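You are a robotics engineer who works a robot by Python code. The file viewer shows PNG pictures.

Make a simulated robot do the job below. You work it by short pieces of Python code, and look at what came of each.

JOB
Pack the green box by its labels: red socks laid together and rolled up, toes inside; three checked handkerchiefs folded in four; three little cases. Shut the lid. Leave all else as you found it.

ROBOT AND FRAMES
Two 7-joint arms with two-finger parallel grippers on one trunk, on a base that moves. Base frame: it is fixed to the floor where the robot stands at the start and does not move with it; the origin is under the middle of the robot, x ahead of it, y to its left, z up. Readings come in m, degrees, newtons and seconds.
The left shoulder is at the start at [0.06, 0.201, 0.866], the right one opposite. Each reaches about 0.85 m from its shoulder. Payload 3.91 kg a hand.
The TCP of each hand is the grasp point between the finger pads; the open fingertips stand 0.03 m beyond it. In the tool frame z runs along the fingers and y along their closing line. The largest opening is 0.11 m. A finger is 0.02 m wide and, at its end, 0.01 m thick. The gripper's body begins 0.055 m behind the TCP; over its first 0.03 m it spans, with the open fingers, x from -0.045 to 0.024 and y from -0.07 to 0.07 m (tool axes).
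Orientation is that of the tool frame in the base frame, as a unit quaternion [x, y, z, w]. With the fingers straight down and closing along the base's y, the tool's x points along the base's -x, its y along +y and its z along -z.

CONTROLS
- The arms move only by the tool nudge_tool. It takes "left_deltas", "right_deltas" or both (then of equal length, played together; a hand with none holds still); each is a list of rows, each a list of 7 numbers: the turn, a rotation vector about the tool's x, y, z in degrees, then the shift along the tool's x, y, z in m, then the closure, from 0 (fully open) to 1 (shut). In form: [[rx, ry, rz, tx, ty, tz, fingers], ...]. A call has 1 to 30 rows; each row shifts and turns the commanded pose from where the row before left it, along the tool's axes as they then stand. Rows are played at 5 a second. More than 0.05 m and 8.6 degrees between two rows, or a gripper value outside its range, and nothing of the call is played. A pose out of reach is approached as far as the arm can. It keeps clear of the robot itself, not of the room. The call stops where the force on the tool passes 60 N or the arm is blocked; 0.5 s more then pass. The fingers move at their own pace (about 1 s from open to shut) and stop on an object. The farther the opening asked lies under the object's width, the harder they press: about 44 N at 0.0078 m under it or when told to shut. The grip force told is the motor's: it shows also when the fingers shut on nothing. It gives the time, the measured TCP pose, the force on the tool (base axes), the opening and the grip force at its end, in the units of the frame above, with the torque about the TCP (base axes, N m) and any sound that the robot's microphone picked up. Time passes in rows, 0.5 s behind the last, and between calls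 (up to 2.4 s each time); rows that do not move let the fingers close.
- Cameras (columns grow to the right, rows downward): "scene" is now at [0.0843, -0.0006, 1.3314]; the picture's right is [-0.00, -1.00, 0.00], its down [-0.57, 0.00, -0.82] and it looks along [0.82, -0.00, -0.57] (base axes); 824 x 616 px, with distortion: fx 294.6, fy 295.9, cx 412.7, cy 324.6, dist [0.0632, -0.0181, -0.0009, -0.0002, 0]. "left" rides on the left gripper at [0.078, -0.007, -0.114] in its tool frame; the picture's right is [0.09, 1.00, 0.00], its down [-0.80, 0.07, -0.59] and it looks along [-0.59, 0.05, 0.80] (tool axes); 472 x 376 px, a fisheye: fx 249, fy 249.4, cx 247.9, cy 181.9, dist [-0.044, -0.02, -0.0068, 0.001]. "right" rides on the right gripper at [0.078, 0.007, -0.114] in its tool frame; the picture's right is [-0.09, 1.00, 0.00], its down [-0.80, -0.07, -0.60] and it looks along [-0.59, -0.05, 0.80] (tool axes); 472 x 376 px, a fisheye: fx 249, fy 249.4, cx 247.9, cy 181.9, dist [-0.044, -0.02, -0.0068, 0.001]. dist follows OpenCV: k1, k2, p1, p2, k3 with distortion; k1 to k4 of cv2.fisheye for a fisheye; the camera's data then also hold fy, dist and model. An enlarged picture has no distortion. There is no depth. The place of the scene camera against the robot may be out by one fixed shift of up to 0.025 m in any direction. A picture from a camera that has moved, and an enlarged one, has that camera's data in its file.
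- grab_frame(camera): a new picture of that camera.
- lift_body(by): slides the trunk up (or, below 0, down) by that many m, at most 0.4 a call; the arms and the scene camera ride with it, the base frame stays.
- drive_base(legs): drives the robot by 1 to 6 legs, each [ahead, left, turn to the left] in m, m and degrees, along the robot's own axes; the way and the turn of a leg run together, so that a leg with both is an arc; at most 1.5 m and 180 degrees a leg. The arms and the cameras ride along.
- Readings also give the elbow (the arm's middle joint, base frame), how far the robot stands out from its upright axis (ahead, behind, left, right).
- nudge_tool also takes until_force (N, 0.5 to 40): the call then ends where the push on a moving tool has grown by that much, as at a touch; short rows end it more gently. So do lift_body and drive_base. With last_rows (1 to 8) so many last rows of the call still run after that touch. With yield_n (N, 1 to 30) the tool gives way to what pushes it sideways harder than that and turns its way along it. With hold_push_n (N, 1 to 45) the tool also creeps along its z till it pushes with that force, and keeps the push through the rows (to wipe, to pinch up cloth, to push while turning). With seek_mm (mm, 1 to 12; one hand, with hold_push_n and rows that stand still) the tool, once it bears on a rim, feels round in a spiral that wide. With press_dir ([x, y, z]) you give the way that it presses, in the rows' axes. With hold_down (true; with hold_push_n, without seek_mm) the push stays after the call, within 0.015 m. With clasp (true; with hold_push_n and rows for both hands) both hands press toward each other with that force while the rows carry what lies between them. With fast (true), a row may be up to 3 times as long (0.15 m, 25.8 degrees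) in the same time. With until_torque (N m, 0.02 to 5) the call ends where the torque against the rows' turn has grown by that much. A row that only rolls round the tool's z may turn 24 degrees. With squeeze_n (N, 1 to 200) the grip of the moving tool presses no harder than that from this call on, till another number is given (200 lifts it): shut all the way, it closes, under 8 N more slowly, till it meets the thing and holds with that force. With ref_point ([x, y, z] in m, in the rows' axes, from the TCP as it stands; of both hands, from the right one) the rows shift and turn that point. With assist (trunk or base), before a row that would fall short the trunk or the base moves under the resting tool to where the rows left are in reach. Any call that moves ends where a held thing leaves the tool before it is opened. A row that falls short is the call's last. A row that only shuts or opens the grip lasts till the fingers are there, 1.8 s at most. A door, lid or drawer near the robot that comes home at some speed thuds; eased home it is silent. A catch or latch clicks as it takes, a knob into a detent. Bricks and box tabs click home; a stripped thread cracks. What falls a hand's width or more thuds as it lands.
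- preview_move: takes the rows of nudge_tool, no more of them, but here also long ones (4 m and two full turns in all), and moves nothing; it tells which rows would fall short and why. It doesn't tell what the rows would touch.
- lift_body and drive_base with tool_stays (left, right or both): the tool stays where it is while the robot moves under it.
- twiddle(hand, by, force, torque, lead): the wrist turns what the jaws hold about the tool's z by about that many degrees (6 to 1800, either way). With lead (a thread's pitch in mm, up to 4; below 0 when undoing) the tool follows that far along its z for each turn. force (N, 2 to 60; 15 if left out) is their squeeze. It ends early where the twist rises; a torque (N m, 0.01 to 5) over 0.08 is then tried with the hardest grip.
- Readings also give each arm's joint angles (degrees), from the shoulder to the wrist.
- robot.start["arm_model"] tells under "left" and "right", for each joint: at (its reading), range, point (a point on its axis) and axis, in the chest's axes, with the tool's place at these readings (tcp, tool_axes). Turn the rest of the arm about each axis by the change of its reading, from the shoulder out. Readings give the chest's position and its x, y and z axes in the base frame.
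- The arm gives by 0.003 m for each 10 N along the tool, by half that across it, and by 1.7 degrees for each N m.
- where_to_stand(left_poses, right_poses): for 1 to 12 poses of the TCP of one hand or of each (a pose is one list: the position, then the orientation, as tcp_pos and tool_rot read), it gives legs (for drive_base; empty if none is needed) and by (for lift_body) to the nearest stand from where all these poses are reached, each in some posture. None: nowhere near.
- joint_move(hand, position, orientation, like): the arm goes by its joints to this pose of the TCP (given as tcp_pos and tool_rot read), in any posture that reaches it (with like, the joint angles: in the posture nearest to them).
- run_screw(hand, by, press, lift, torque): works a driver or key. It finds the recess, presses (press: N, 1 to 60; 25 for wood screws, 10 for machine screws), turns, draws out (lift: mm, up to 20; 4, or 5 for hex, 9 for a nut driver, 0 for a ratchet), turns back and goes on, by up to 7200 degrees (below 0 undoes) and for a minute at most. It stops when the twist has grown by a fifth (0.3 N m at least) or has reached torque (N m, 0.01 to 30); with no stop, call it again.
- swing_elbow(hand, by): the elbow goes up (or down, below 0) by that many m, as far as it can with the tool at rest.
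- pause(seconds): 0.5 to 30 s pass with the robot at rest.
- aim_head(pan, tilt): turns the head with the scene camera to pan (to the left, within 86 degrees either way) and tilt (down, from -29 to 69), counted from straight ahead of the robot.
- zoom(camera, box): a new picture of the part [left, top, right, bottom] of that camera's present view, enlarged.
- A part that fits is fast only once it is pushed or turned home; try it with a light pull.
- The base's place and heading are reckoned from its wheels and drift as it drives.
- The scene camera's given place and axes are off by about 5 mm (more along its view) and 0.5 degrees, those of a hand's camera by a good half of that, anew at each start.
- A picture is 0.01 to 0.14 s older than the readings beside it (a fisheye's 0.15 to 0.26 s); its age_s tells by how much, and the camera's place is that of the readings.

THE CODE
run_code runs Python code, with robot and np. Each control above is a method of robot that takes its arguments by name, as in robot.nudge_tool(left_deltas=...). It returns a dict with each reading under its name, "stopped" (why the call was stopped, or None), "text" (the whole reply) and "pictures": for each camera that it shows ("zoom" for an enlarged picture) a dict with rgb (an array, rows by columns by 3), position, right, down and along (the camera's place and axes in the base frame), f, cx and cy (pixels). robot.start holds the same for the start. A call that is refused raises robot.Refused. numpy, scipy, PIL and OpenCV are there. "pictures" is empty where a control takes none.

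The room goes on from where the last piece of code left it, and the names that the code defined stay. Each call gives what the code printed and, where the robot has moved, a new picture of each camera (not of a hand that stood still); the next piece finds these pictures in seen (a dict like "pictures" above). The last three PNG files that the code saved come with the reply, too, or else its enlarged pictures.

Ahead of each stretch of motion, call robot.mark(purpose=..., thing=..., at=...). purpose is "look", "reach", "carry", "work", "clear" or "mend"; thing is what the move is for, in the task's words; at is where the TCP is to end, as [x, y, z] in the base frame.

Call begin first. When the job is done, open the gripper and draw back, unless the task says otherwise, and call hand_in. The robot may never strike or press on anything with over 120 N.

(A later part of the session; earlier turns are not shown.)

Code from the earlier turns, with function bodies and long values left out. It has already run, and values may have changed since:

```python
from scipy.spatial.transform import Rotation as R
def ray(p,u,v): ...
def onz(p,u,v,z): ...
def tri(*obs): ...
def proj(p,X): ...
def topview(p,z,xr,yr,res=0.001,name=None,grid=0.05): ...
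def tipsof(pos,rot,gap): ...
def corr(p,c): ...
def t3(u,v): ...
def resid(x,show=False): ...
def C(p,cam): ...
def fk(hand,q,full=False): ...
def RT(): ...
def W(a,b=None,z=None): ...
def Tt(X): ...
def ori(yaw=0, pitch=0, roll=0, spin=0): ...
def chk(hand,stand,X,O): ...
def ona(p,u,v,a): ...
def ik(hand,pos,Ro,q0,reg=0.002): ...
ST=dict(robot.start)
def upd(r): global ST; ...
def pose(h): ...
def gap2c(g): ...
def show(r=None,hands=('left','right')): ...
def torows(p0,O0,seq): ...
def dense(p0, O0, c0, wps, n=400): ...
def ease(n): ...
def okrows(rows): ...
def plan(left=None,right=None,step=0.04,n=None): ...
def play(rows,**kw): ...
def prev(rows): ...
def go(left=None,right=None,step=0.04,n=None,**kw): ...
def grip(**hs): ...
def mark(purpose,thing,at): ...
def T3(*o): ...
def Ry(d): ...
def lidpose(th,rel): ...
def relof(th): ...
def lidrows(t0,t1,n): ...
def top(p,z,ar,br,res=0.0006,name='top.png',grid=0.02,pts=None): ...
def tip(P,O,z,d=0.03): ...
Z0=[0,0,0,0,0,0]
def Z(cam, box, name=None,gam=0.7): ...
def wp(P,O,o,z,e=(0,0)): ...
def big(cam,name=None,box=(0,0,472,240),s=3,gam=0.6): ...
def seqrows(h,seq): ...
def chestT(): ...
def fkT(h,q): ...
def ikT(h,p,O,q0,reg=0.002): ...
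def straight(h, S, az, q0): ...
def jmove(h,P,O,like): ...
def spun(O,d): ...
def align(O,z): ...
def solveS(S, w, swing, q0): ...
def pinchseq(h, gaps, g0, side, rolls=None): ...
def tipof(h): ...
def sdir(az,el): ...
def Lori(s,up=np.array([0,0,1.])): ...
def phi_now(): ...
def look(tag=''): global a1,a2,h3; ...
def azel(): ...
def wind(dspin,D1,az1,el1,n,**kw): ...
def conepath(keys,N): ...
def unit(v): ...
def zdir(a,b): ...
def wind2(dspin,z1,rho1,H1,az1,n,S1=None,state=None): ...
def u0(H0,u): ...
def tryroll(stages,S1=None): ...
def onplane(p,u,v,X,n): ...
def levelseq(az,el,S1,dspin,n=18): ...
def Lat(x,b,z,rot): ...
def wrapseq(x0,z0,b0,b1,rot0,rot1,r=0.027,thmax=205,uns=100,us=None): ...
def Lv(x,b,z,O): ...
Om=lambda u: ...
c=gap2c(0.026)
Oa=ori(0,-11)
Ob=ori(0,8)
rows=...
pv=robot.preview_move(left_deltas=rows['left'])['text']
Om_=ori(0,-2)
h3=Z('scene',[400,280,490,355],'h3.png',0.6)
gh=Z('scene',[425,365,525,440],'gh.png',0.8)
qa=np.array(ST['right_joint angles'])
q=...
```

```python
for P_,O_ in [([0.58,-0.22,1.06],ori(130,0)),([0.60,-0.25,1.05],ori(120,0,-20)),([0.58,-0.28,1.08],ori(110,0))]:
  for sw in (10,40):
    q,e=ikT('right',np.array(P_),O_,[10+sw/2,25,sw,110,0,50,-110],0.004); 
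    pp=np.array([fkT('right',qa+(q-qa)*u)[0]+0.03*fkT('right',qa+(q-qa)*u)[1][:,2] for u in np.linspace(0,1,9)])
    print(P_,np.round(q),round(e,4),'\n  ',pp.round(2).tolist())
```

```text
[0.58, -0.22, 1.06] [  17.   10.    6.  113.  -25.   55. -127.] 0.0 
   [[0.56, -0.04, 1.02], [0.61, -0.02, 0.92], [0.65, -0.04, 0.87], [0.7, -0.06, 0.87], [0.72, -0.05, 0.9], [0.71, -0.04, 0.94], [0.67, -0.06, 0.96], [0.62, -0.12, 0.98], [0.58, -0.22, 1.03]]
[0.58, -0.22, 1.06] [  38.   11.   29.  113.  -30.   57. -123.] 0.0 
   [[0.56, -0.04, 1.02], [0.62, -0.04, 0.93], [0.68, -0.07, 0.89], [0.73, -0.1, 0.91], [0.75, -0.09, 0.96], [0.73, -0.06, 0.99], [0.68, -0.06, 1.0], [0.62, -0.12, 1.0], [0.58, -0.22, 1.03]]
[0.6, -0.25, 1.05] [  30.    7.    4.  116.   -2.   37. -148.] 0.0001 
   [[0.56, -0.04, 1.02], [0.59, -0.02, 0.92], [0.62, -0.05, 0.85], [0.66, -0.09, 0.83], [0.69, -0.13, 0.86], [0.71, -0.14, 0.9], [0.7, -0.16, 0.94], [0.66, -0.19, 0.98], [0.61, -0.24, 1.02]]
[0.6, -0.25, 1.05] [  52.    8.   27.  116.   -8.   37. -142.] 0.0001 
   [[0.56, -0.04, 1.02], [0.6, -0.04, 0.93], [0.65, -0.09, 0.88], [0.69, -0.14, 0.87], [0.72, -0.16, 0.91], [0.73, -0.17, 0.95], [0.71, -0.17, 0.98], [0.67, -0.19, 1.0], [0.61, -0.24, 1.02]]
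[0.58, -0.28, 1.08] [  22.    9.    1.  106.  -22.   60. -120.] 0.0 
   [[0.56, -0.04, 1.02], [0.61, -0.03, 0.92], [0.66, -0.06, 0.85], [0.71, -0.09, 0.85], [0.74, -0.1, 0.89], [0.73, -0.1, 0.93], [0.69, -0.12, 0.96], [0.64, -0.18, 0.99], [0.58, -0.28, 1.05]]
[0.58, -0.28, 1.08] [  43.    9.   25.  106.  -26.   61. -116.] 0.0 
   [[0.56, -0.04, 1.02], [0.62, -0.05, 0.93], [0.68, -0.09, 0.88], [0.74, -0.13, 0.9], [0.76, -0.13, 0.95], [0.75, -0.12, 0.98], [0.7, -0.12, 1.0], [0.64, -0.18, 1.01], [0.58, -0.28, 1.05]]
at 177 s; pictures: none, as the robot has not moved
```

```python
rng=np.random.default_rng(0); best=[]
for k in range(2500):
    q=np.array([rng.uniform(10,85),rng.uniform(0,50),rng.uniform(0,70),rng.uniform(95,135),rng.uniform(-35,25),rng.uniform(8,60),-110])
    p,O,pts=fkT('right',q)
    if not(0.5<p[0]<0.66 and -0.32<p[1]<-0.08 and 0.97<p[2]<1.14 and O[2,2]<-0.75): continue
    pp=np.array([fkT('right',qa+(q-qa)*u)[0] for u in np.linspace(0,1,8)])
    best.append((pp[:,2].min()-min(p[2],1.017),pp[:,2].min(),q,p,O[:,2],pp))
best.sort(key=lambda b:-b[1])
for b_ in best[:5]: print(round(b_[0],3),round(b_[1],3),np.round(b_[2]),b_[3].round(2),b_[4].round(2),b_[5].round(2).tolist())
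```

```text
-0.056 0.961 [  61.   27.   67.  125.  -34.   52. -110.] [ 0.54 -0.09  1.02] [-0.06  0.32 -0.95] [[0.56, -0.07, 1.02], [0.62, -0.08, 0.96], [0.68, -0.12, 0.97], [0.72, -0.12, 1.03], [0.71, -0.07, 1.08], [0.65, -0.02, 1.09], [0.58, -0.02, 1.06], [0.54, -0.09, 1.02]]
-0.058 0.959 [  76.    6.   69.  115.  -11.   47. -110.] [ 0.61 -0.17  1.11] [ 0.27  0.25 -0.93] [[0.56, -0.07, 1.02], [0.62, -0.11, 0.96], [0.68, -0.18, 0.96], [0.73, -0.22, 1.02], [0.74, -0.2, 1.1], [0.71, -0.15, 1.13], [0.67, -0.13, 1.12], [0.61, -0.17, 1.11]]
-0.059 0.958 [  72.   23.   65.  121.  -22.   54. -110.] [ 0.54 -0.14  1.03] [-0.05  0.4  -0.91] [[0.56, -0.07, 1.02], [0.62, -0.1, 0.96], [0.68, -0.14, 0.96], [0.72, -0.16, 1.01], [0.72, -0.13, 1.07], [0.67, -0.09, 1.09], [0.61, -0.08, 1.06], [0.54, -0.14, 1.03]]
-0.059 0.958 [  55.   26.   58.  121.  -20.   57. -110.] [ 0.53 -0.08  1.03] [-0.17  0.41 -0.89] [[0.56, -0.07, 1.02], [0.62, -0.08, 0.96], [0.68, -0.11, 0.96], [0.72, -0.11, 1.01], [0.71, -0.07, 1.07], [0.66, -0.02, 1.08], [0.59, -0.02, 1.06], [0.53, -0.08, 1.03]]
-0.049 0.958 [  82.   24.   70.  124.  -32.   57. -110.] [ 0.51 -0.18  1.01] [-0.1   0.3  -0.95] [[0.56, -0.07, 1.02], [0.62, -0.1, 0.96], [0.68, -0.16, 0.96], [0.71, -0.19, 1.02], [0.7, -0.16, 1.07], [0.65, -0.11, 1.08], [0.58, -0.11, 1.04], [0.51, -0.18, 1.01]]
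at 177 s; pictures: none, as the robot has not moved
```

```python
q=np.array([80,24,68,123,-30,56,-115.]); P_,O_,_=fkT('right',q)
mark('reach','grey handkerchief',[0.57,-0.146,0.832])
r=jmove('right',P_,O_,q)
GA=np.array([0.503,0.011]); GB=np.array([0.570,-0.146]); g=gap2c(0.033)
OA=ori(-90,0,3.5); OBr=ori(170,0,-3.5)
print(OA[:,1],OBr[:,1])
rows=plan(left=[(tip([0.53,0.05],ori(-70,0,2),0.90),ori(-70,0,2),g),(tip(GA,OA,0.845),OA,g),(tip(GA,OA,0.815),OA,g)],
          right=[(tip(GB+[-0.005,-0.008],OBr,0.89),ori(160,0,-3),g),(tip(GB,OBr,0.85),OBr,g),(tip(GB,OBr,0.83),OBr,g)],step=0.035)
pv=robot.preview_move(left_deltas=rows['left'],right_deltas=rows['right'])['text']; print(pv)
```

```text
right p [ 0.5175 -0.1803  1.0095] z [-0.08  0.32 -0.94] y [-0.85 -0.51 -0.1 ] F [0.3 0.3 0.3] gap 0.009 gf 0.0 q [  80.   23.   67.  123.  -28.   55. -117.]
[0.9981 0.     0.061 ] [-0.1733 -0.983  -0.061 ]
every row is in reach
at 182 s; pictures: scene, right
```

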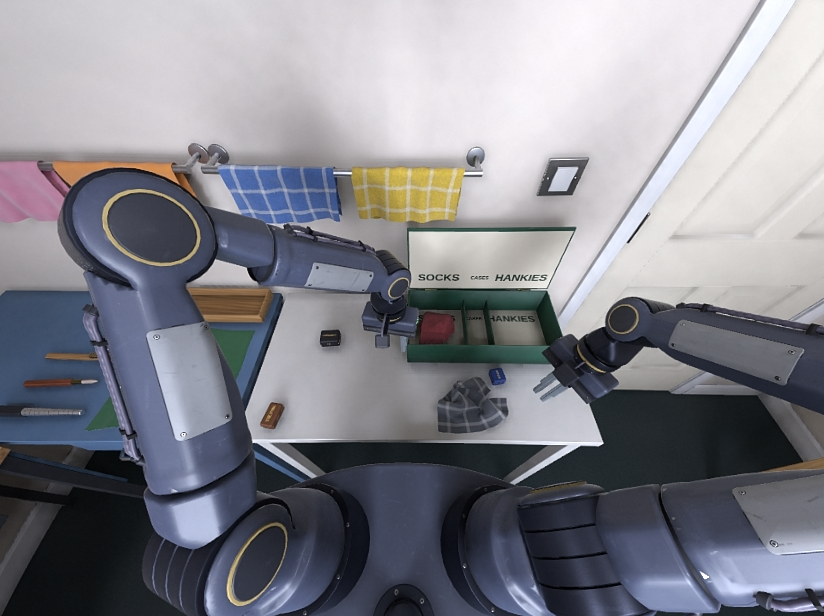

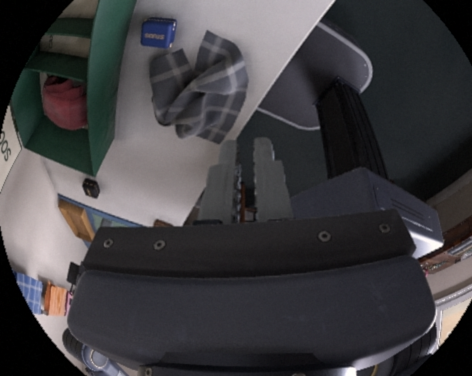

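```python
zs=Z('right',[25,60,105,140],'zs.png',0.5)
pr=C(seen['right'],'right')
for uv in [(345,30),(372,65),(370,80),(300,127),(262,110)]: print('base rim',Tt(onz(pr,*uv,0.2)))
r=play(rows)
a1=Z('right',[150,60,350,230],'h1.png',0.6); a2=Z('left',[150,60,350,230],'h2.png',0.7)
```

```text
base rim [ 0.1781 -0.1719  0.2   ]
base rim [-0.0118 -0.1207  0.2   ]
base rim [-0.0563 -0.0581  0.2   ]
base rim [0.0396 0.3471 0.2   ]
base rim [0.2456 0.3512 0.2   ]
left p [0.5009 0.0111 0.8451] z [ 0.07 -0.   -1.  ] y [ 1.   -0.    0.07] F [-0.3  0.1  0.3] gap 0.0335 gf 0.0 q [-33.  69.  17. 110. -71.  36.  20.]
right p [ 0.5695 -0.1477  0.8604] z [ 0.01  0.06 -1.  ] y [-0.17 -0.98 -0.06] F [0.4 0.  0. ] gap 0.0331 gf 0.0 q [  48.   50.   41.  123.  -84.   46. -114.]
  | left joints allow a turn about the tool's z of: [190.0, -80.0] | right joints allow a turn about the tool's z of: [360.0, -60.0]
at 185 s; pictures: scene, right, left, zs.png, h1.png, h2.png
```

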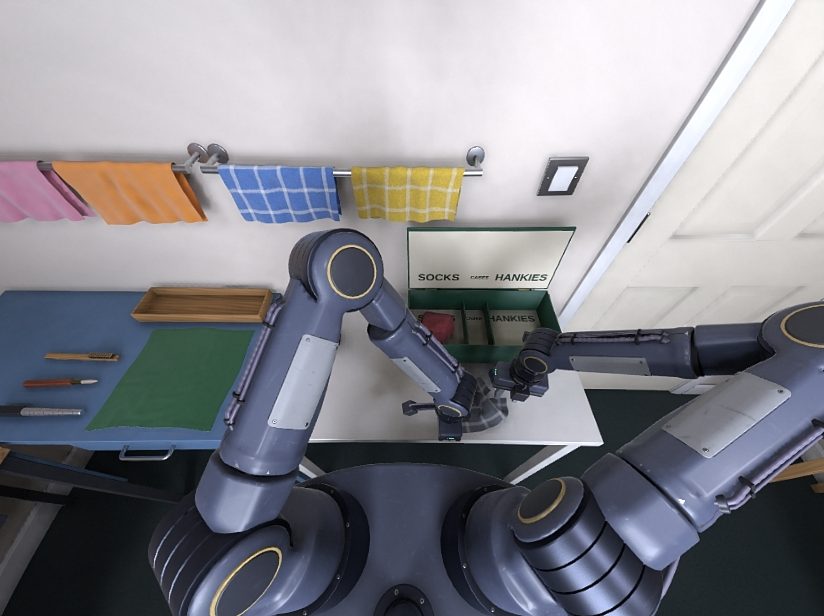

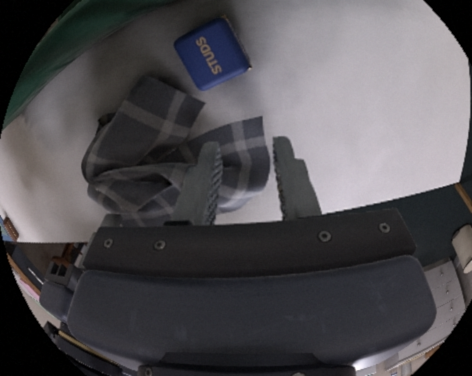

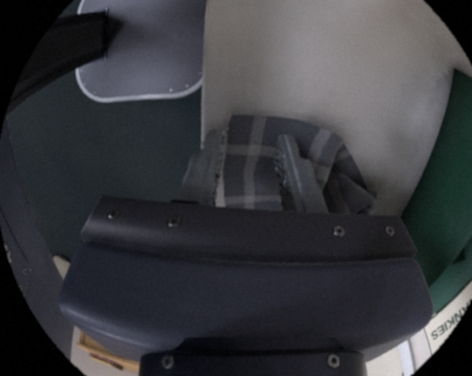

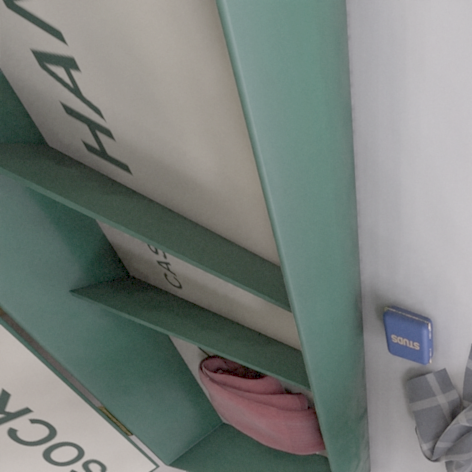

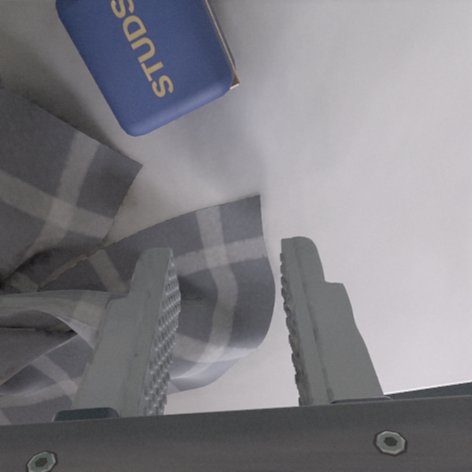

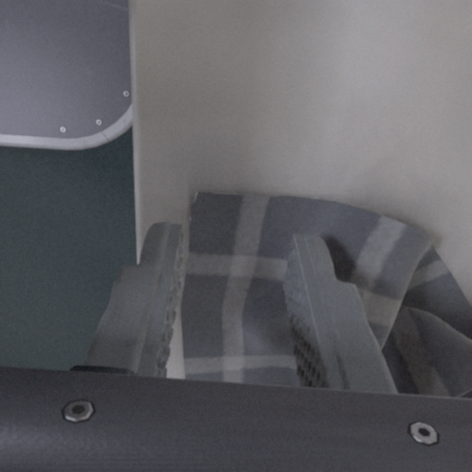

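```python
print('B',T3((a1,260,195),(gh,667,268)),Tt(onz(a1,260,195,0.802)),'A',T3((a2,195,192),(gh,110,542)),Tt(onz(a2,195,192,0.802)))
print('Bline',T3((a1,266,240),(gh,670,325)),T3((a1,218,252),(gh,608,325)))
GB=np.array([0.572,-0.1455]); GA=np.array([0.503,0.0125])
go(left=[(tip(GA,OA,0.808),OA,g)],right=[(tip(GB,OBr,0.808),OBr,g)],n=3)
go(left=[(tip(GA,OA,0.799),OA,g)],right=[(tip(GB,OBr,0.799),OBr,g)],n=4,until_force=2.5)
a1=Z('right',[170,80,330,220],'h1.png',0.6); a2=Z('left',[170,80,330,220],'h2.png',0.7)
```

```text
B (array([ 0.5811, -0.1595,  0.8028]), [0.001, 0.001]) [ 0.5803 -0.1603  0.802 ] A (array([0.4911, 0.0268, 0.802 ]), [0.0003, 0.0003]) [0.4909 0.027  0.802 ]
Bline (array([ 0.5627, -0.1577,  0.8008]), [0.0008, 0.0008]) (array([ 0.5621, -0.1382,  0.8005]), [0.0014, 0.0014])
left p [0.5012 0.0129 0.8377] z [ 0.05 -0.   -1.  ] y [ 1.   -0.    0.05] F [-0.2  0.2  0.2] gap 0.0335 gf 0.1 q [-32.  70.  17. 109. -72.  35.  19.]
right p [ 0.5722 -0.1473  0.8375] z [ 0.01  0.06 -1.  ] y [-0.17 -0.98 -0.06] F [ 0.3  0.2 -0.2] gap 0.0331 gf 0.0 q [  48.   54.   39.  121.  -89.   45. -111.]
  | left joints allow a turn about the tool's z of: [190.0, -270.0] | right joints allow a turn about the tool's z of: [280.0, -60.0]
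STOPPED: stopped in row 4 (left hand): the force on the tool changed by as much as was asked; the commanded pose now lies on the row's line, as far along as the tool got
left p [0.5011 0.0121 0.8322] z [ 0.06  0.   -1.  ] y [ 1.   -0.    0.06] F [-0.4  0.2  0.4] gap 0.0335 gf 0.0 q [-33.  71.  16. 109. -72.  35.  20.]
right p [ 0.5709 -0.1469  0.8319] z [ 0.01  0.06 -1.  ] y [-0.17 -0.98 -0.07] F [0.3 0.3 0.2] gap 0.0331 gf 0.0 q [  48.   55.   38.  121.  -90.   44. -110.]
  | left joints allow a turn about the tool's z of: [190.0, -80.0] | right joints allow a turn about the tool's z of: [280.0, -60.0] | stopped in row 4 (left hand): the force on the tool changed by as much as was asked; the commanded pose now lies on the row's line, as far along as the tool got
at 188 s; pictures: scene, right, left, h1.png, h2.png
```

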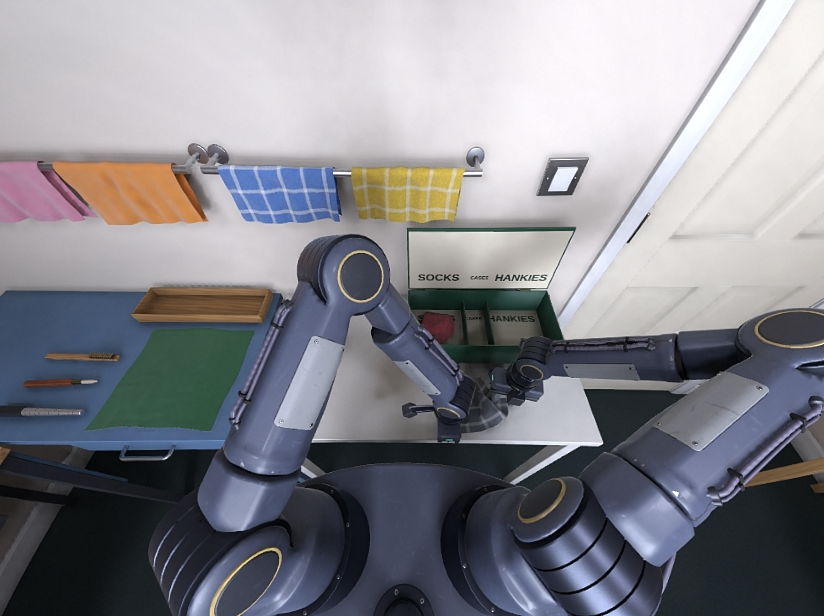

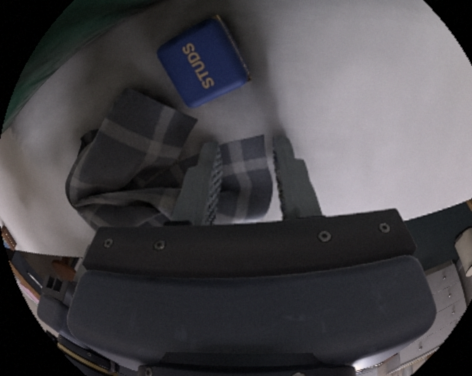

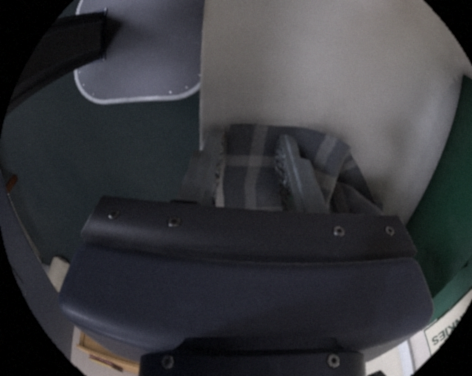

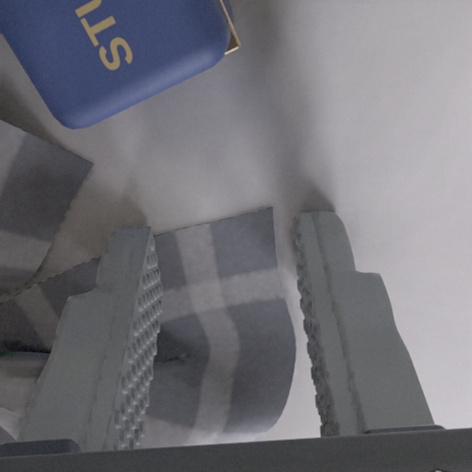

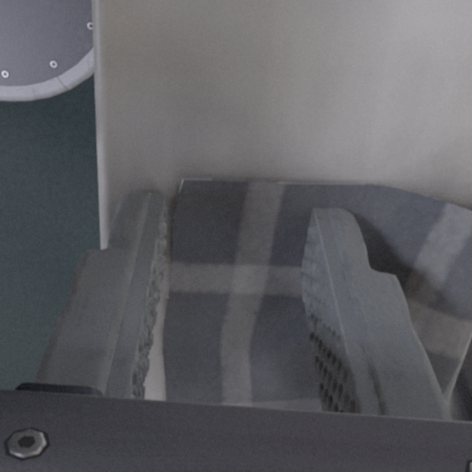

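```python
gaps=[0.033,0.033,0.033,0.027,0.021,0.015,0.009,0]; ro=np.array([0,0,0,0.5,1.2,2,3,3])
rows={'right':pinchseq('right',gaps,0.033,-1,ro),'left':pinchseq('left',gaps,0.033,1,-ro)}
for h in rows: rows[h].append(Z0+[1])
mark('reach','grey handkerchief',tip(GB,OBr,0.802))
r=play(rows,hold_push_n=3.5,squeeze_n=25)
a1=Z('right',[190,90,310,200],'h1.png',0.6); a2=Z('left',[190,90,310,200],'h2.png',0.7)
```

```text
right p [ 0.5741 -0.1357  0.832 ] z [ 0.02  0.12 -0.99] y [-0.17 -0.98 -0.12] F [ 0.4 -0.1  0.2] gap 0.0004 gf 44.2 q [  49.   56.   39.  121.  -89.   42. -112.]
left p [0.5126 0.0118 0.832 ] z [ 0.11 -0.   -0.99] y [ 0.99 -0.    0.11] F [-0.2  0.2  0.2] gap 0.0 gf 0.1 q [-35.  71.  14. 109. -76.  34.  24.]
  | left joints allow a turn about the tool's z of: [190.0, -270.0] | right joints allow a turn about the tool's z of: [280.0, -60.0]
at 190 s; pictures: scene, right, left, h1.png, h2.png
```

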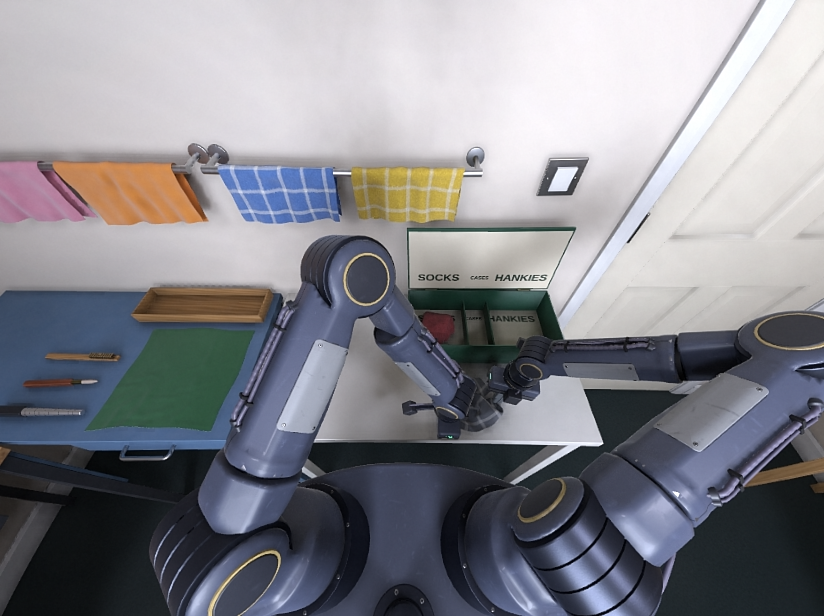

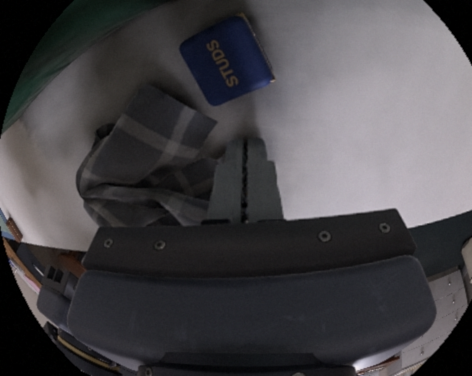

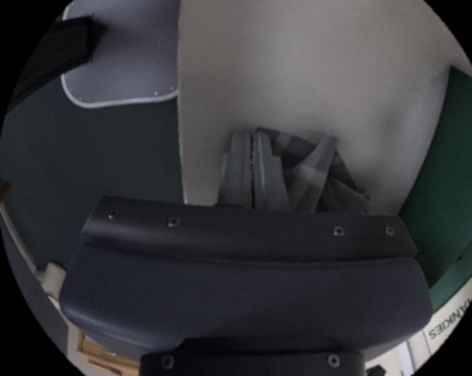

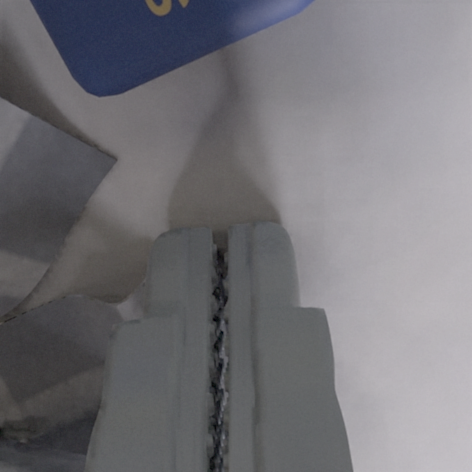

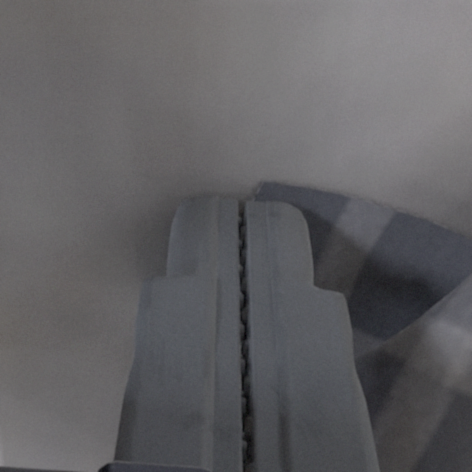

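```python
mark('mend','grey handkerchief',tip(GB,OBr,0.83))
OA=ori(-90); OBr=ori(165)
rows=plan(left=[(tip([0.516,0.012],OA,0.812),None,0.9),(tip([0.53,0.012],OA,0.835),OA,g)],right=[(tip([0.572,-0.135],OBr,0.812),None,0.9),(tip([0.565,-0.128],OBr,0.84),OBr,g)],n=5)
for h in rows: rows[h]=[Z0+[gap2c(0.012)]]*2+rows[h]
r=play(rows)
a1=Z('right',[150,60,350,230],'h1.png',0.6); a2=Z('left',[150,60,350,230],'h2.png',0.6)
```

```text
left p [0.5297 0.0125 0.865 ] z [ 0.  0. -1.] y [1. 0. 0.] F [-0.1  0.4  0.1] gap 0.0335 gf 0.1 q [-26.  68.  22. 105. -62.  42.   5.]
right p [ 0.5645 -0.1282  0.8699] z [ 0. -0. -1.] y [-0.26 -0.97 -0.  ] F [-0.  -0.3  0. ] gap 0.0335 gf 0.0 q [  43.   50.   40.  125.  -85.   49. -101.]
  | left joints allow a turn about the tool's z of: [180.0, -260.0] | right joints allow a turn about the tool's z of: [360.0, -70.0]
at 193 s; pictures: scene, right, left, h1.png, h2.png
```

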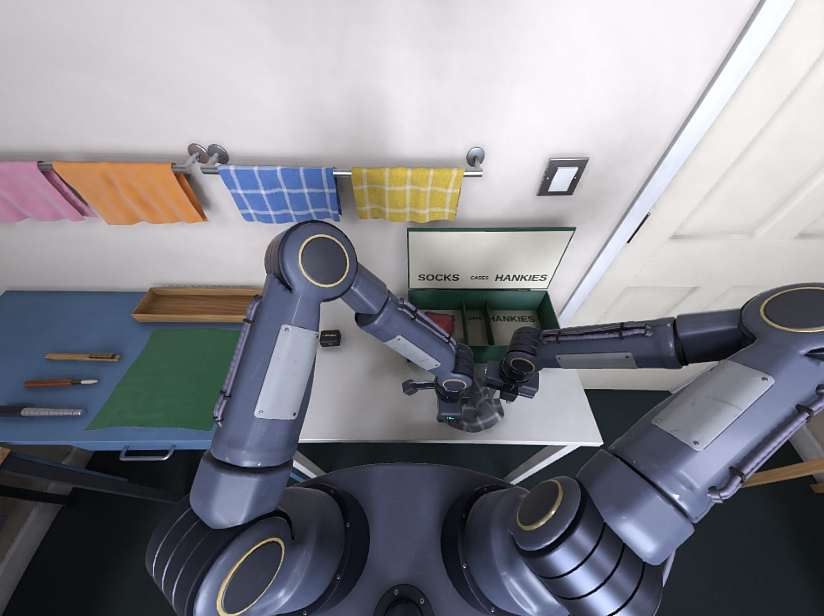

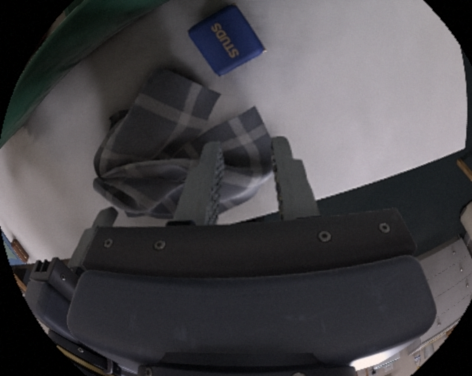

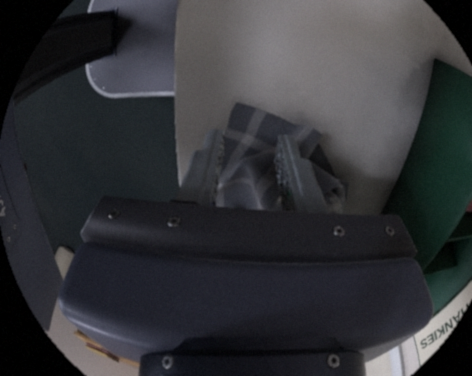

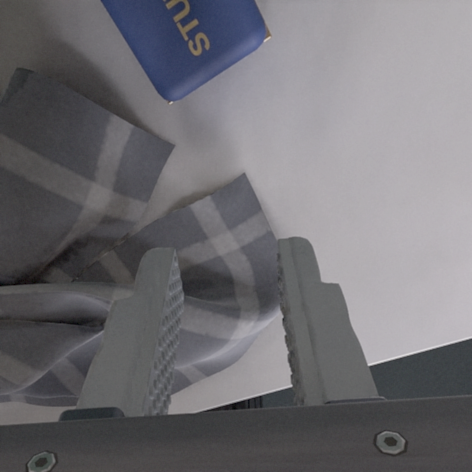

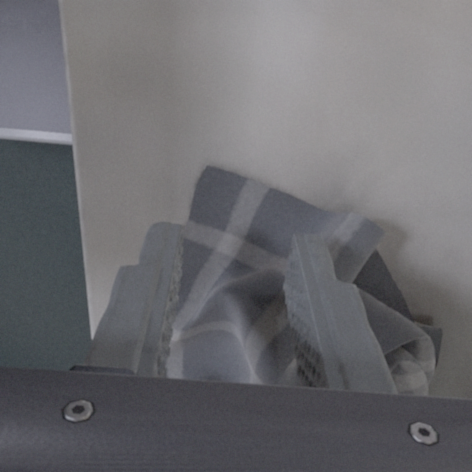

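```python
top(a1,0.802,(0.51,0.63),(-0.19,-0.06),0.00025,'t1.png',0.01)
top(a2,0.802,(0.47,0.59),(-0.05,0.07),0.00025,'t2.png',0.01)
for nme,uv in dict(B=(245,173),Be=(277,238),Bo=(175,210)).items(): print(nme,Tt(onz(a1,*uv,0.802)))
for nme,uv in dict(A=(208,165),Ae=(187,220),Ao=(300,200)).items(): print(nme,Tt(onz(a2,*uv,0.802)))
```

```text
B [ 0.5794 -0.1418  0.802 ]
Be [ 0.5507 -0.1452  0.802 ]
Bo [ 0.5752 -0.1122  0.802 ]
A [0.5203 0.0306 0.802 ]
Ae [0.5137 0.009  0.802 ]
Ao [0.5552 0.0208 0.802 ]
at 193 s; pictures: t1.png, t2.png
```

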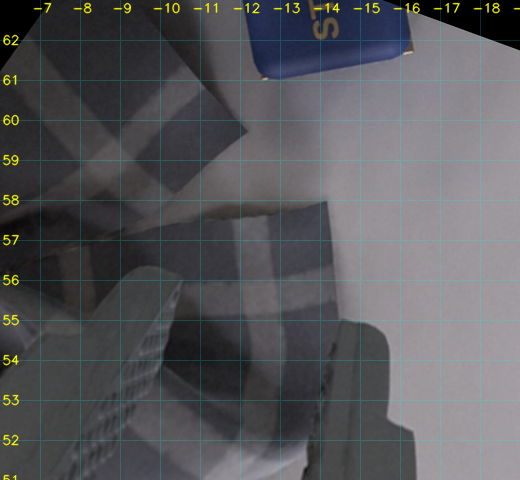

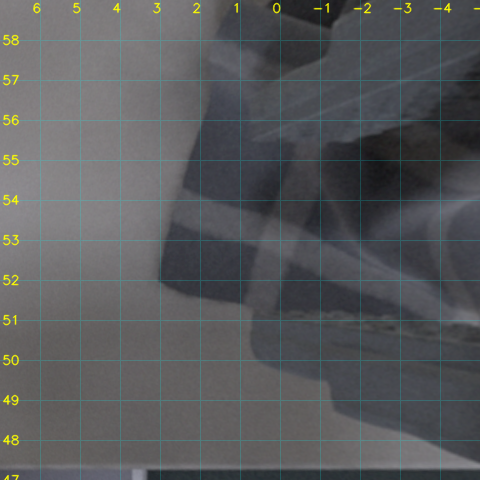

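```python
g=gap2c(0.030)
GA=np.array([0.5374,0.0116]); OA=ori(-105.7,3); GB=np.array([0.5644,-0.1219]); OBr=ori(187)
print(OA[:,2])
rows=plan(left=[(tip(GA,OA,0.825),OA,g),(tip(GA,OA,0.8055),OA,g)],right=[(tip(GB,OBr,0.825),OBr,g),(tip(GB,OBr,0.8055),OBr,g)],n=5)
pv=robot.preview_move(left_deltas=rows['left'],right_deltas=rows['right'])['text']; print(pv)
if 'every row' in pv:
    mark('mend','grey handkerchief',tip(GB,OBr,0.802)); r=play(rows)
    r=play({'left':[Z0+[g]]*5,'right':[Z0+[g]]*5},hold_push_n=4)
    a1=Z('right',[170,80,330,220],'h1.png',0.6); a2=Z('left',[170,80,330,220],'h2.png',0.6)
```

```text
[-0.0142 -0.0504 -0.9986]
every row is in reach
left p [0.5379 0.0128 0.8355] z [-0.01 -0.05 -1.  ] y [ 0.96 -0.28  0.  ] F [-0.3  0.5  0.3] gap 0.0308 gf 0.0 q [-22.  72.  22. 104. -68.  38. -10.]
right p [ 0.5643 -0.1217  0.8352] z [-0.  0. -1.] y [ 0.12 -0.99 -0.  ] F [ 0.2 -0.4 -0.1] gap 0.0304 gf 0.0 q [  42.   57.   37.  123.  -93.   49. -118.]
  | left joints allow a turn about the tool's z of: [160.0, -290.0] | right joints allow a turn about the tool's z of: [290.0, -50.0]
left p [0.5375 0.0132 0.8325] z [-0.01 -0.05 -1.  ] y [ 0.96 -0.28  0.01] F [0.  0.3 2.5] gap 0.0308 gf 0.1 q [-22.  72.  21. 104. -69.  38.  -9.]
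right p [ 0.5647 -0.1214  0.8312] z [-0.  0. -1.] y [ 0.12 -0.99 -0.  ] F [-0.2  0.   7.4] gap 0.0277 gf 0.8 q [  42.   57.   37.  122.  -93.   49. -118.]
  | left joints allow a turn about the tool's z of: [160.0, -290.0] | right joints allow a turn about the tool's z of: [290.0, -50.0]
at 195 s; pictures: scene, right, left, h1.png, h2.png
```

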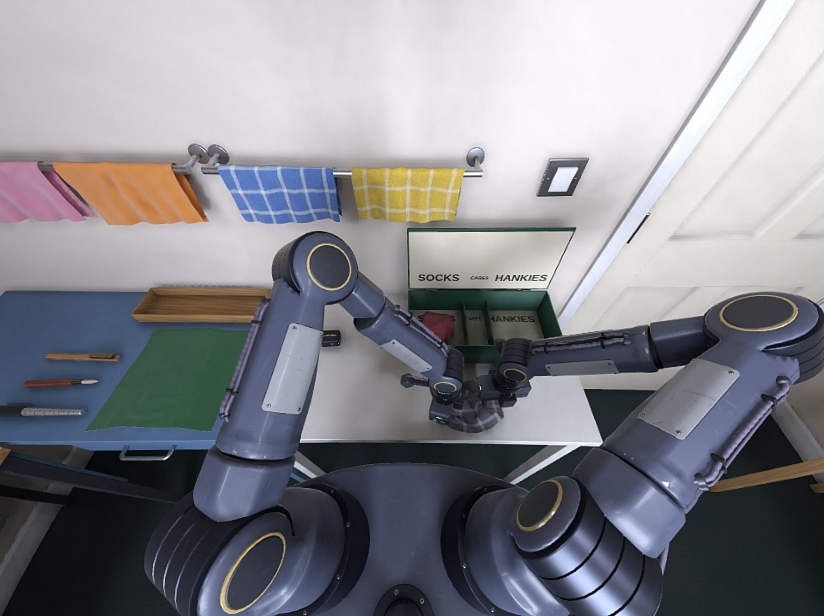

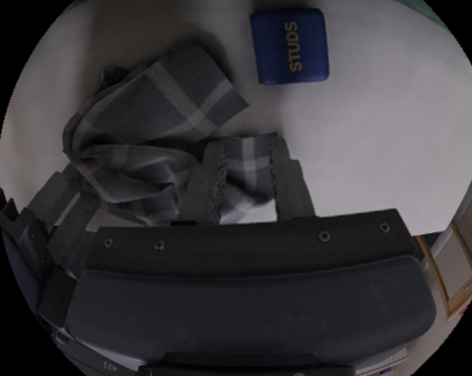

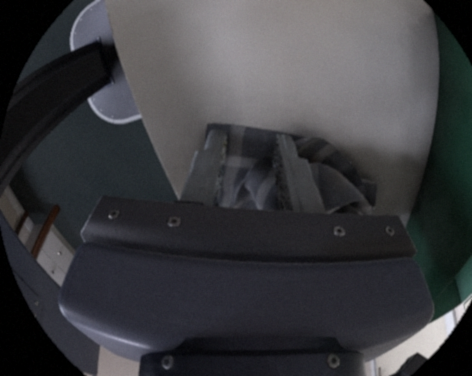

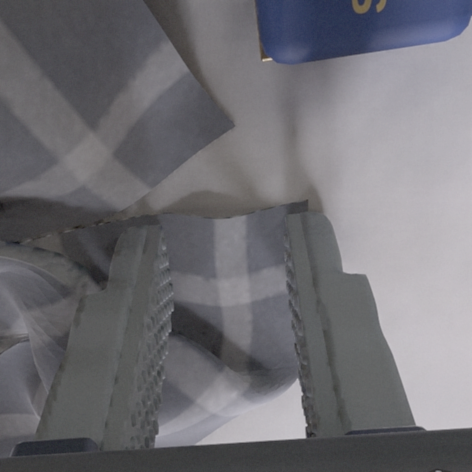

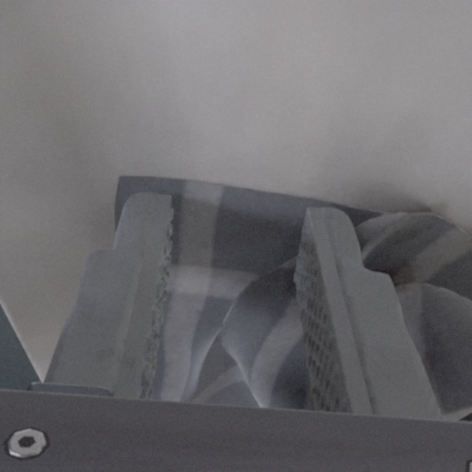

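```python
r=play({'left':[Z0+[g],Z0+[1]],'right':[Z0+[g],Z0+[1]]},hold_push_n=4,squeeze_n=25)
a1=Z('right',[190,90,310,200],'h1.png',0.55); a2=Z('left',[190,90,310,200],'h2.png',0.55)
```

```text
left p [0.538  0.0129 0.8325] z [-0.01 -0.05 -1.  ] y [ 0.96 -0.28  0.  ] F [0.  0.2 2. ] gap 0.0 gf 4.0 q [-22.  72.  21. 104. -68.  38.  -9.]
right p [ 0.5644 -0.1215  0.8313] z [-0.   -0.01 -1.  ] y [ 0.12 -0.99  0.01] F [ 0.1 -1.3  6.2] gap 0.002 gf 27.1 q [  41.   57.   36.  123.  -94.   49. -117.]
  | left joints allow a turn about the tool's z of: [160.0, -290.0] | right joints allow a turn about the tool's z of: [290.0, -50.0]
at 201 s; pictures: scene, right, left, h1.png, h2.png
```

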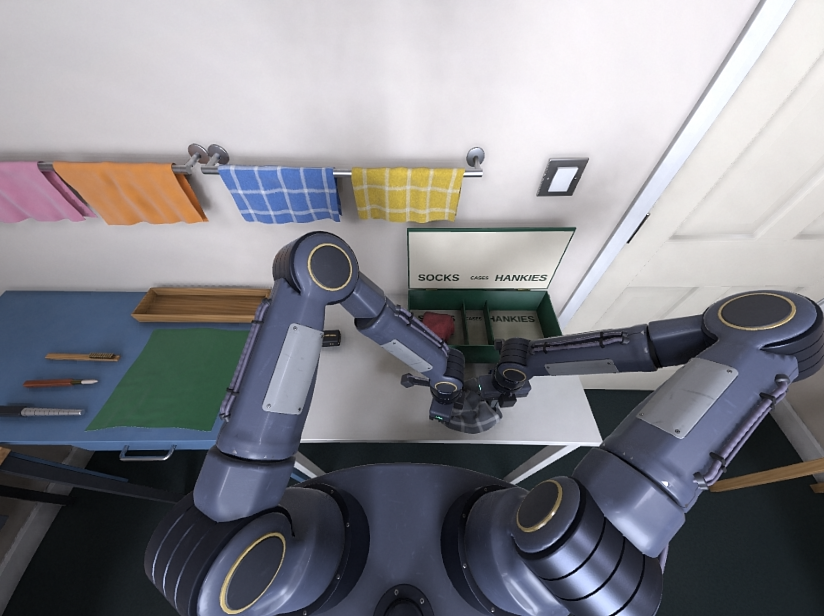

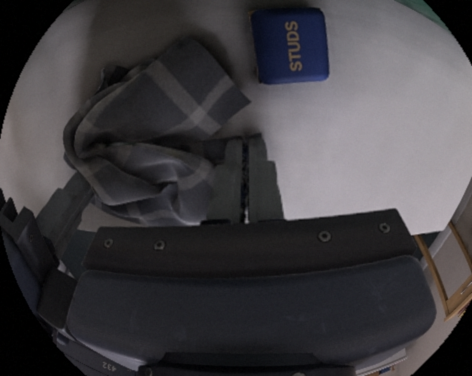

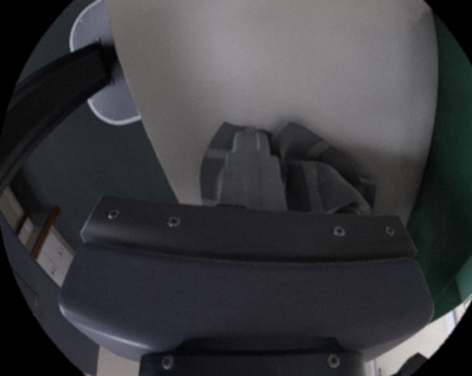

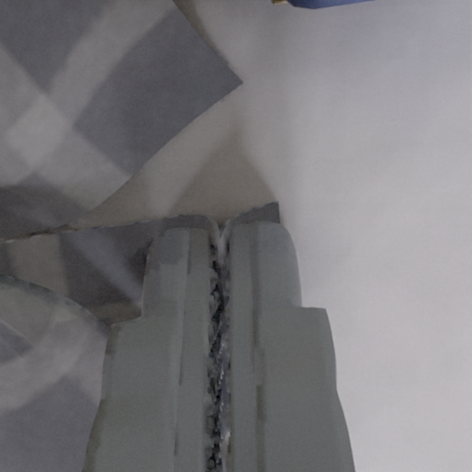

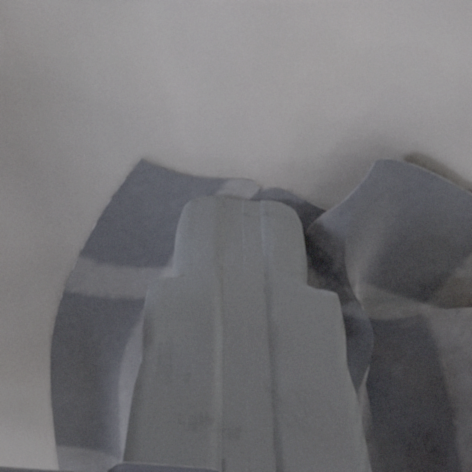

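```python
for nme,uv in dict(A=(142,158),Ae=(62,300),Ae2=(52,380),Ao=(235,180)).items(): print(nme,Tt(onz(a2,*uv,0.802)))
mark('mend','grey handkerchief',tip([0.525,0.012],OA,0.825))
rows={'left':[[0,0,0,0,0,-0.004,0.93],[0,0,0,0,0,-0.010,0.93],[0,0,0,0,-0.006,-0.008,g],[0,0,0,0,-0.006,-0.002,g],Z0+[g]]}
r=play(rows)
a2=Z('left',[150,60,350,230],'h2.png',0.55); top(a2,0.802,(0.47,0.59),(-0.05,0.07),0.00025,'t2.png',0.01)
```

```text
A [0.5273 0.0316 0.802 ]
Ae [0.5058 0.0071 0.802 ]
Ae2 [ 0.498  -0.0108  0.802 ]
Ao [0.5416 0.0247 0.802 ]
left p [0.5266 0.0175 0.8549] z [-0.01 -0.05 -1.  ] y [ 0.96 -0.28  0.01] F [0.1 0.5 0.3] gap 0.03 gf 0.0 q [-22.  68.  23. 107. -67.  38.  -8.]
  | left joints allow a turn about the tool's z of: [170.0, -290.0]
at 202 s; pictures: scene, left, h2.png, t2.png
```

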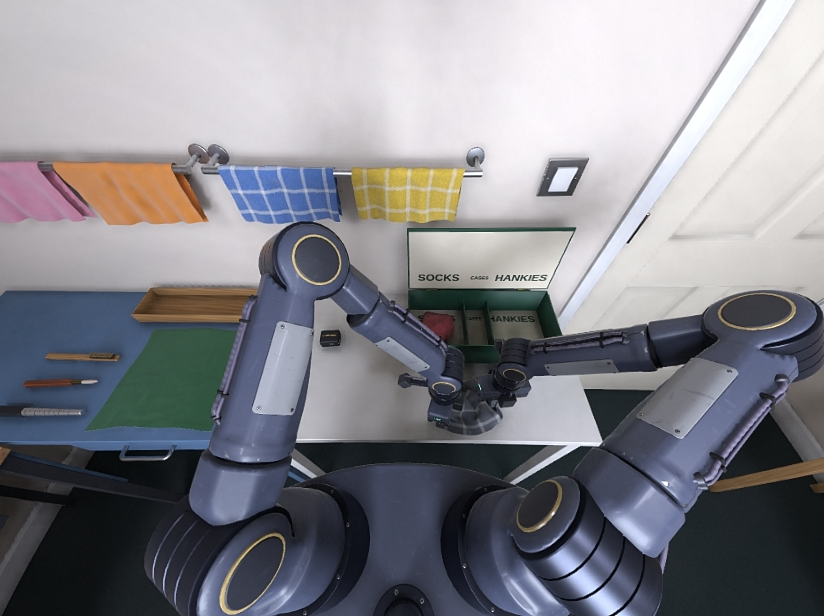

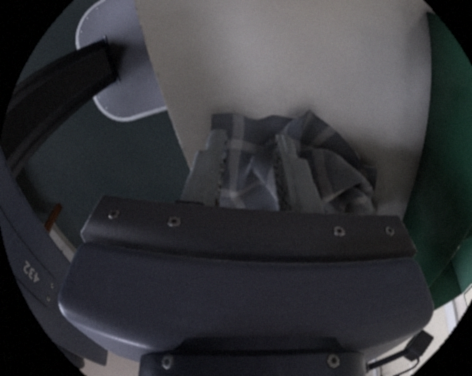

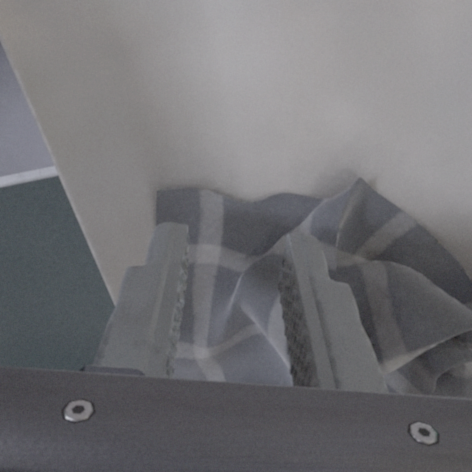

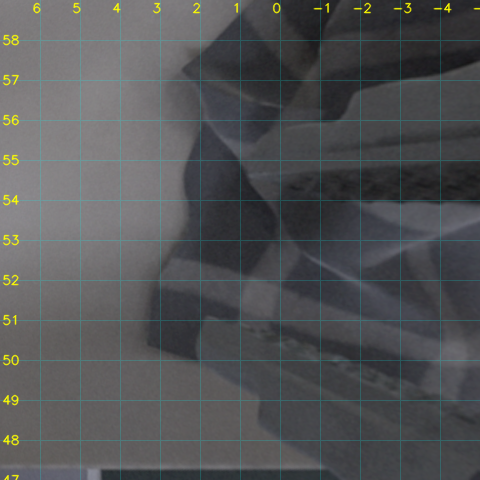

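```python
g=gap2c(0.027); GA=np.array([0.5209,0.0168]); OA=ori(-105,1,0.6)
mark('mend','grey handkerchief',tip(GA,OA,0.802))
go(left=[(tip(GA,OA,0.815),OA,g),(tip(GA,OA,0.804),OA,g)],n=3)
r=play({'left':[Z0+[g]]*6},hold_push_n=6)
a2=Z('left',[180,80,320,210],'h2.png',0.55)
if pose('left')[0][2]<0.8321:
    r=play({'left':[Z0+[g],Z0+[1]]},hold_push_n=6,squeeze_n=25); a2=Z('left',[190,90,310,200],'h3.png',0.55)
```

```text
left p [0.5206 0.0174 0.8341] z [ 0.   -0.02 -1.  ] y [ 0.97 -0.26  0.01] F [-0.1  0.3  0.2] gap 0.0269 gf 0.0 q [-25.  71.  20. 106. -69.  37.  -4.]
  | left joints allow a turn about the tool's z of: [170.0, -280.0]
left p [0.5204 0.017  0.832 ] z [ 0.   -0.02 -1.  ] y [ 0.97 -0.26  0.01] F [0.  0.9 5.2] gap 0.0269 gf 0.2 q [-26.  72.  19. 106. -69.  37.  -4.]
  | left joints allow a turn about the tool's z of: [170.0, -280.0]
left p [0.5211 0.0166 0.8319] z [ 0.01 -0.02 -1.  ] y [ 0.97 -0.26  0.01] F [1.2 0.8 7.8] gap 0.002 gf 23.0 q [-26.  72.  19. 106. -70.  37.  -4.]
  | left joints allow a turn about the tool's z of: [170.0, -280.0]
at 206 s; pictures: scene, left, h2.png, h3.png
```

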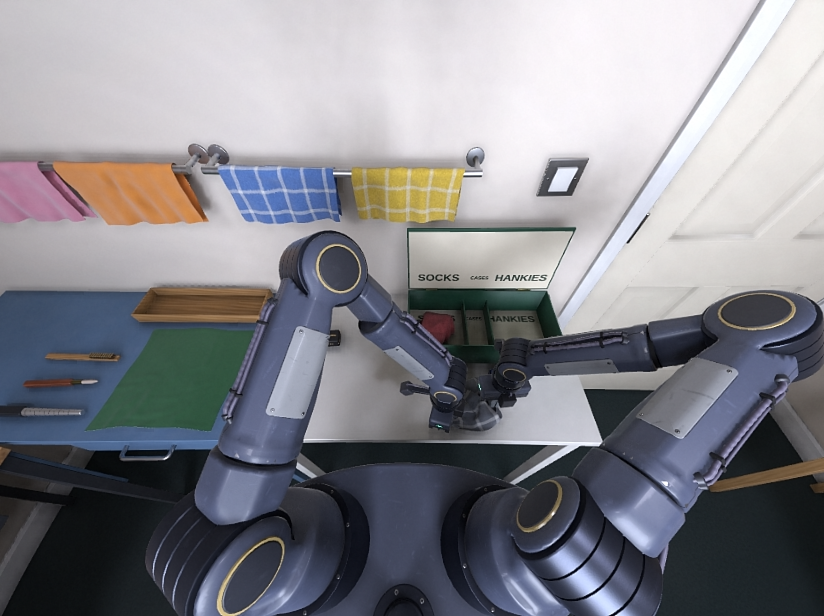

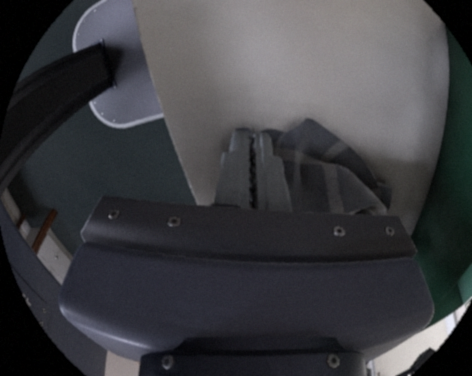

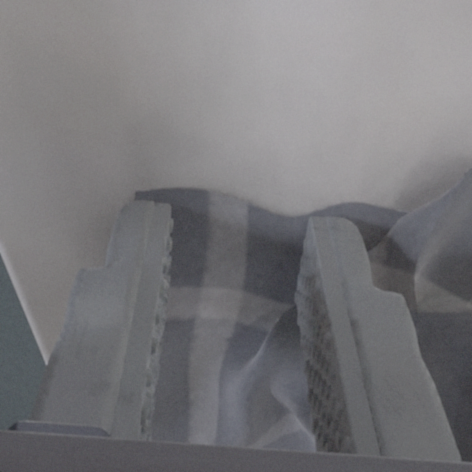

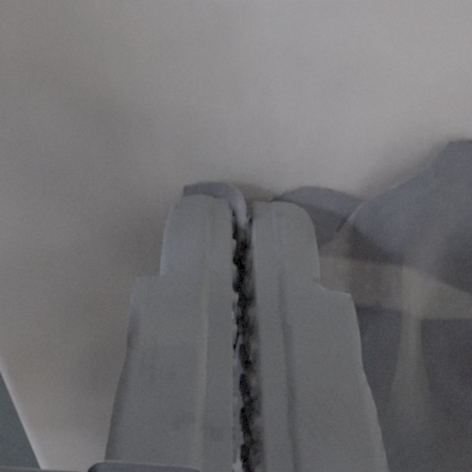

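```python
BC=0.12; HW=0.103
OL_=ori(-90); OR_=ori(90)
rows=plan(left=[(tip([0.522,0.03],OL_,0.87),ori(-102),1),(tip([0.53,0.11],OL_,0.99),ori(-95),1),(tip([0.535,BC+HW],OL_,1.05),OL_,1)],
          right=[(tip([0.56,-0.122],OR_,0.87),ori(165),1),(tip([0.545,-0.075],OR_,0.99),ori(120),1),(tip([0.535,BC-HW],OR_,1.05),OR_,1)],n=17)
def tipsalong(h,rows_):
    p,O=pose(h); out=[]
    for r_ in rows_:
        p=p+O@np.array(r_[3:6]); O=O@R.from_rotvec(r_[:3],degrees=True).as_matrix(); out.append(p+0.03*O[:,2])
    return np.array(out)
print(np.round(np.linalg.norm(tipsalong('left',rows['left'])-tipsalong('right',rows['right']),axis=1),3))
pv=robot.preview_move(left_deltas=rows['left'],right_deltas=rows['right'])['text']; print(pv)
```

```text
[0.145 0.149 0.153 0.159 0.165 0.172 0.178 0.184 0.19  0.195 0.2   0.206
 0.208 0.209 0.208 0.207 0.206]
every row is in reach
at 206 s; pictures: scene
```

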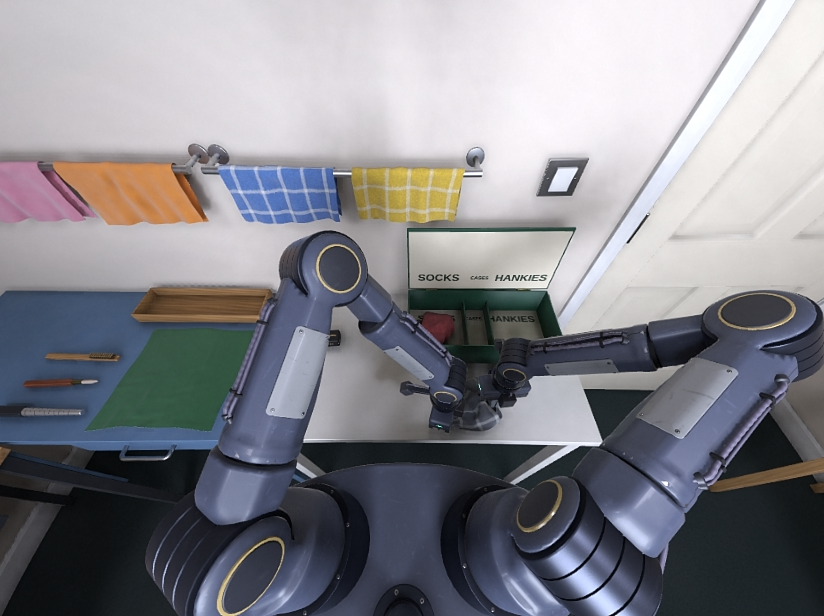

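```python
mark('carry','grey handkerchief',tip([0.535,BC-HW],OR_,1.05)); r=play(rows)
def look3(c=None,w=90):
    global a1,a2,h3
    a1=big('right','h1.png',box=(60,0,420,240),s=2); a2=big('left','h2.png',box=(60,0,420,240),s=2)
    X=(tipof('right')+tipof('left'))/2 if c is None else np.array(c)
    u=proj(C(robot.grab_frame(camera='scene')['pictures']['scene'],'scene'),W(X))[0]
    h3=Z('scene',[int(u[0]-w),int(u[1]-w*.75),int(u[0]+w),int(u[1]+w*.75)],'h3.png',0.8)
look3([0.535,BC,0.97])
```

```text
left p [0.5353 0.2235 1.0781] z [-0.    0.01 -1.  ] y [ 1. -0. -0.] F [-0.1  0.3 -0.2] gap 0.002 gf 22.1 q [  9.  16.  39. 122. -32.  61. -41.]
right p [0.5345 0.0153 1.0798] z [-0.    0.01 -1.  ] y [-1. -0.  0.] F [ 0.3 -0.  -0.3] gap 0.002 gf 27.2 q [ 15.  24.  54. 120. -38.  65. -28.]
  | left joints allow a turn about the tool's z of: [170.0, -220.0] | right joints allow a turn about the tool's z of: [210.0, -170.0]
at 211 s; pictures: scene, right, left, h1.png, h2.png, h3.png
```

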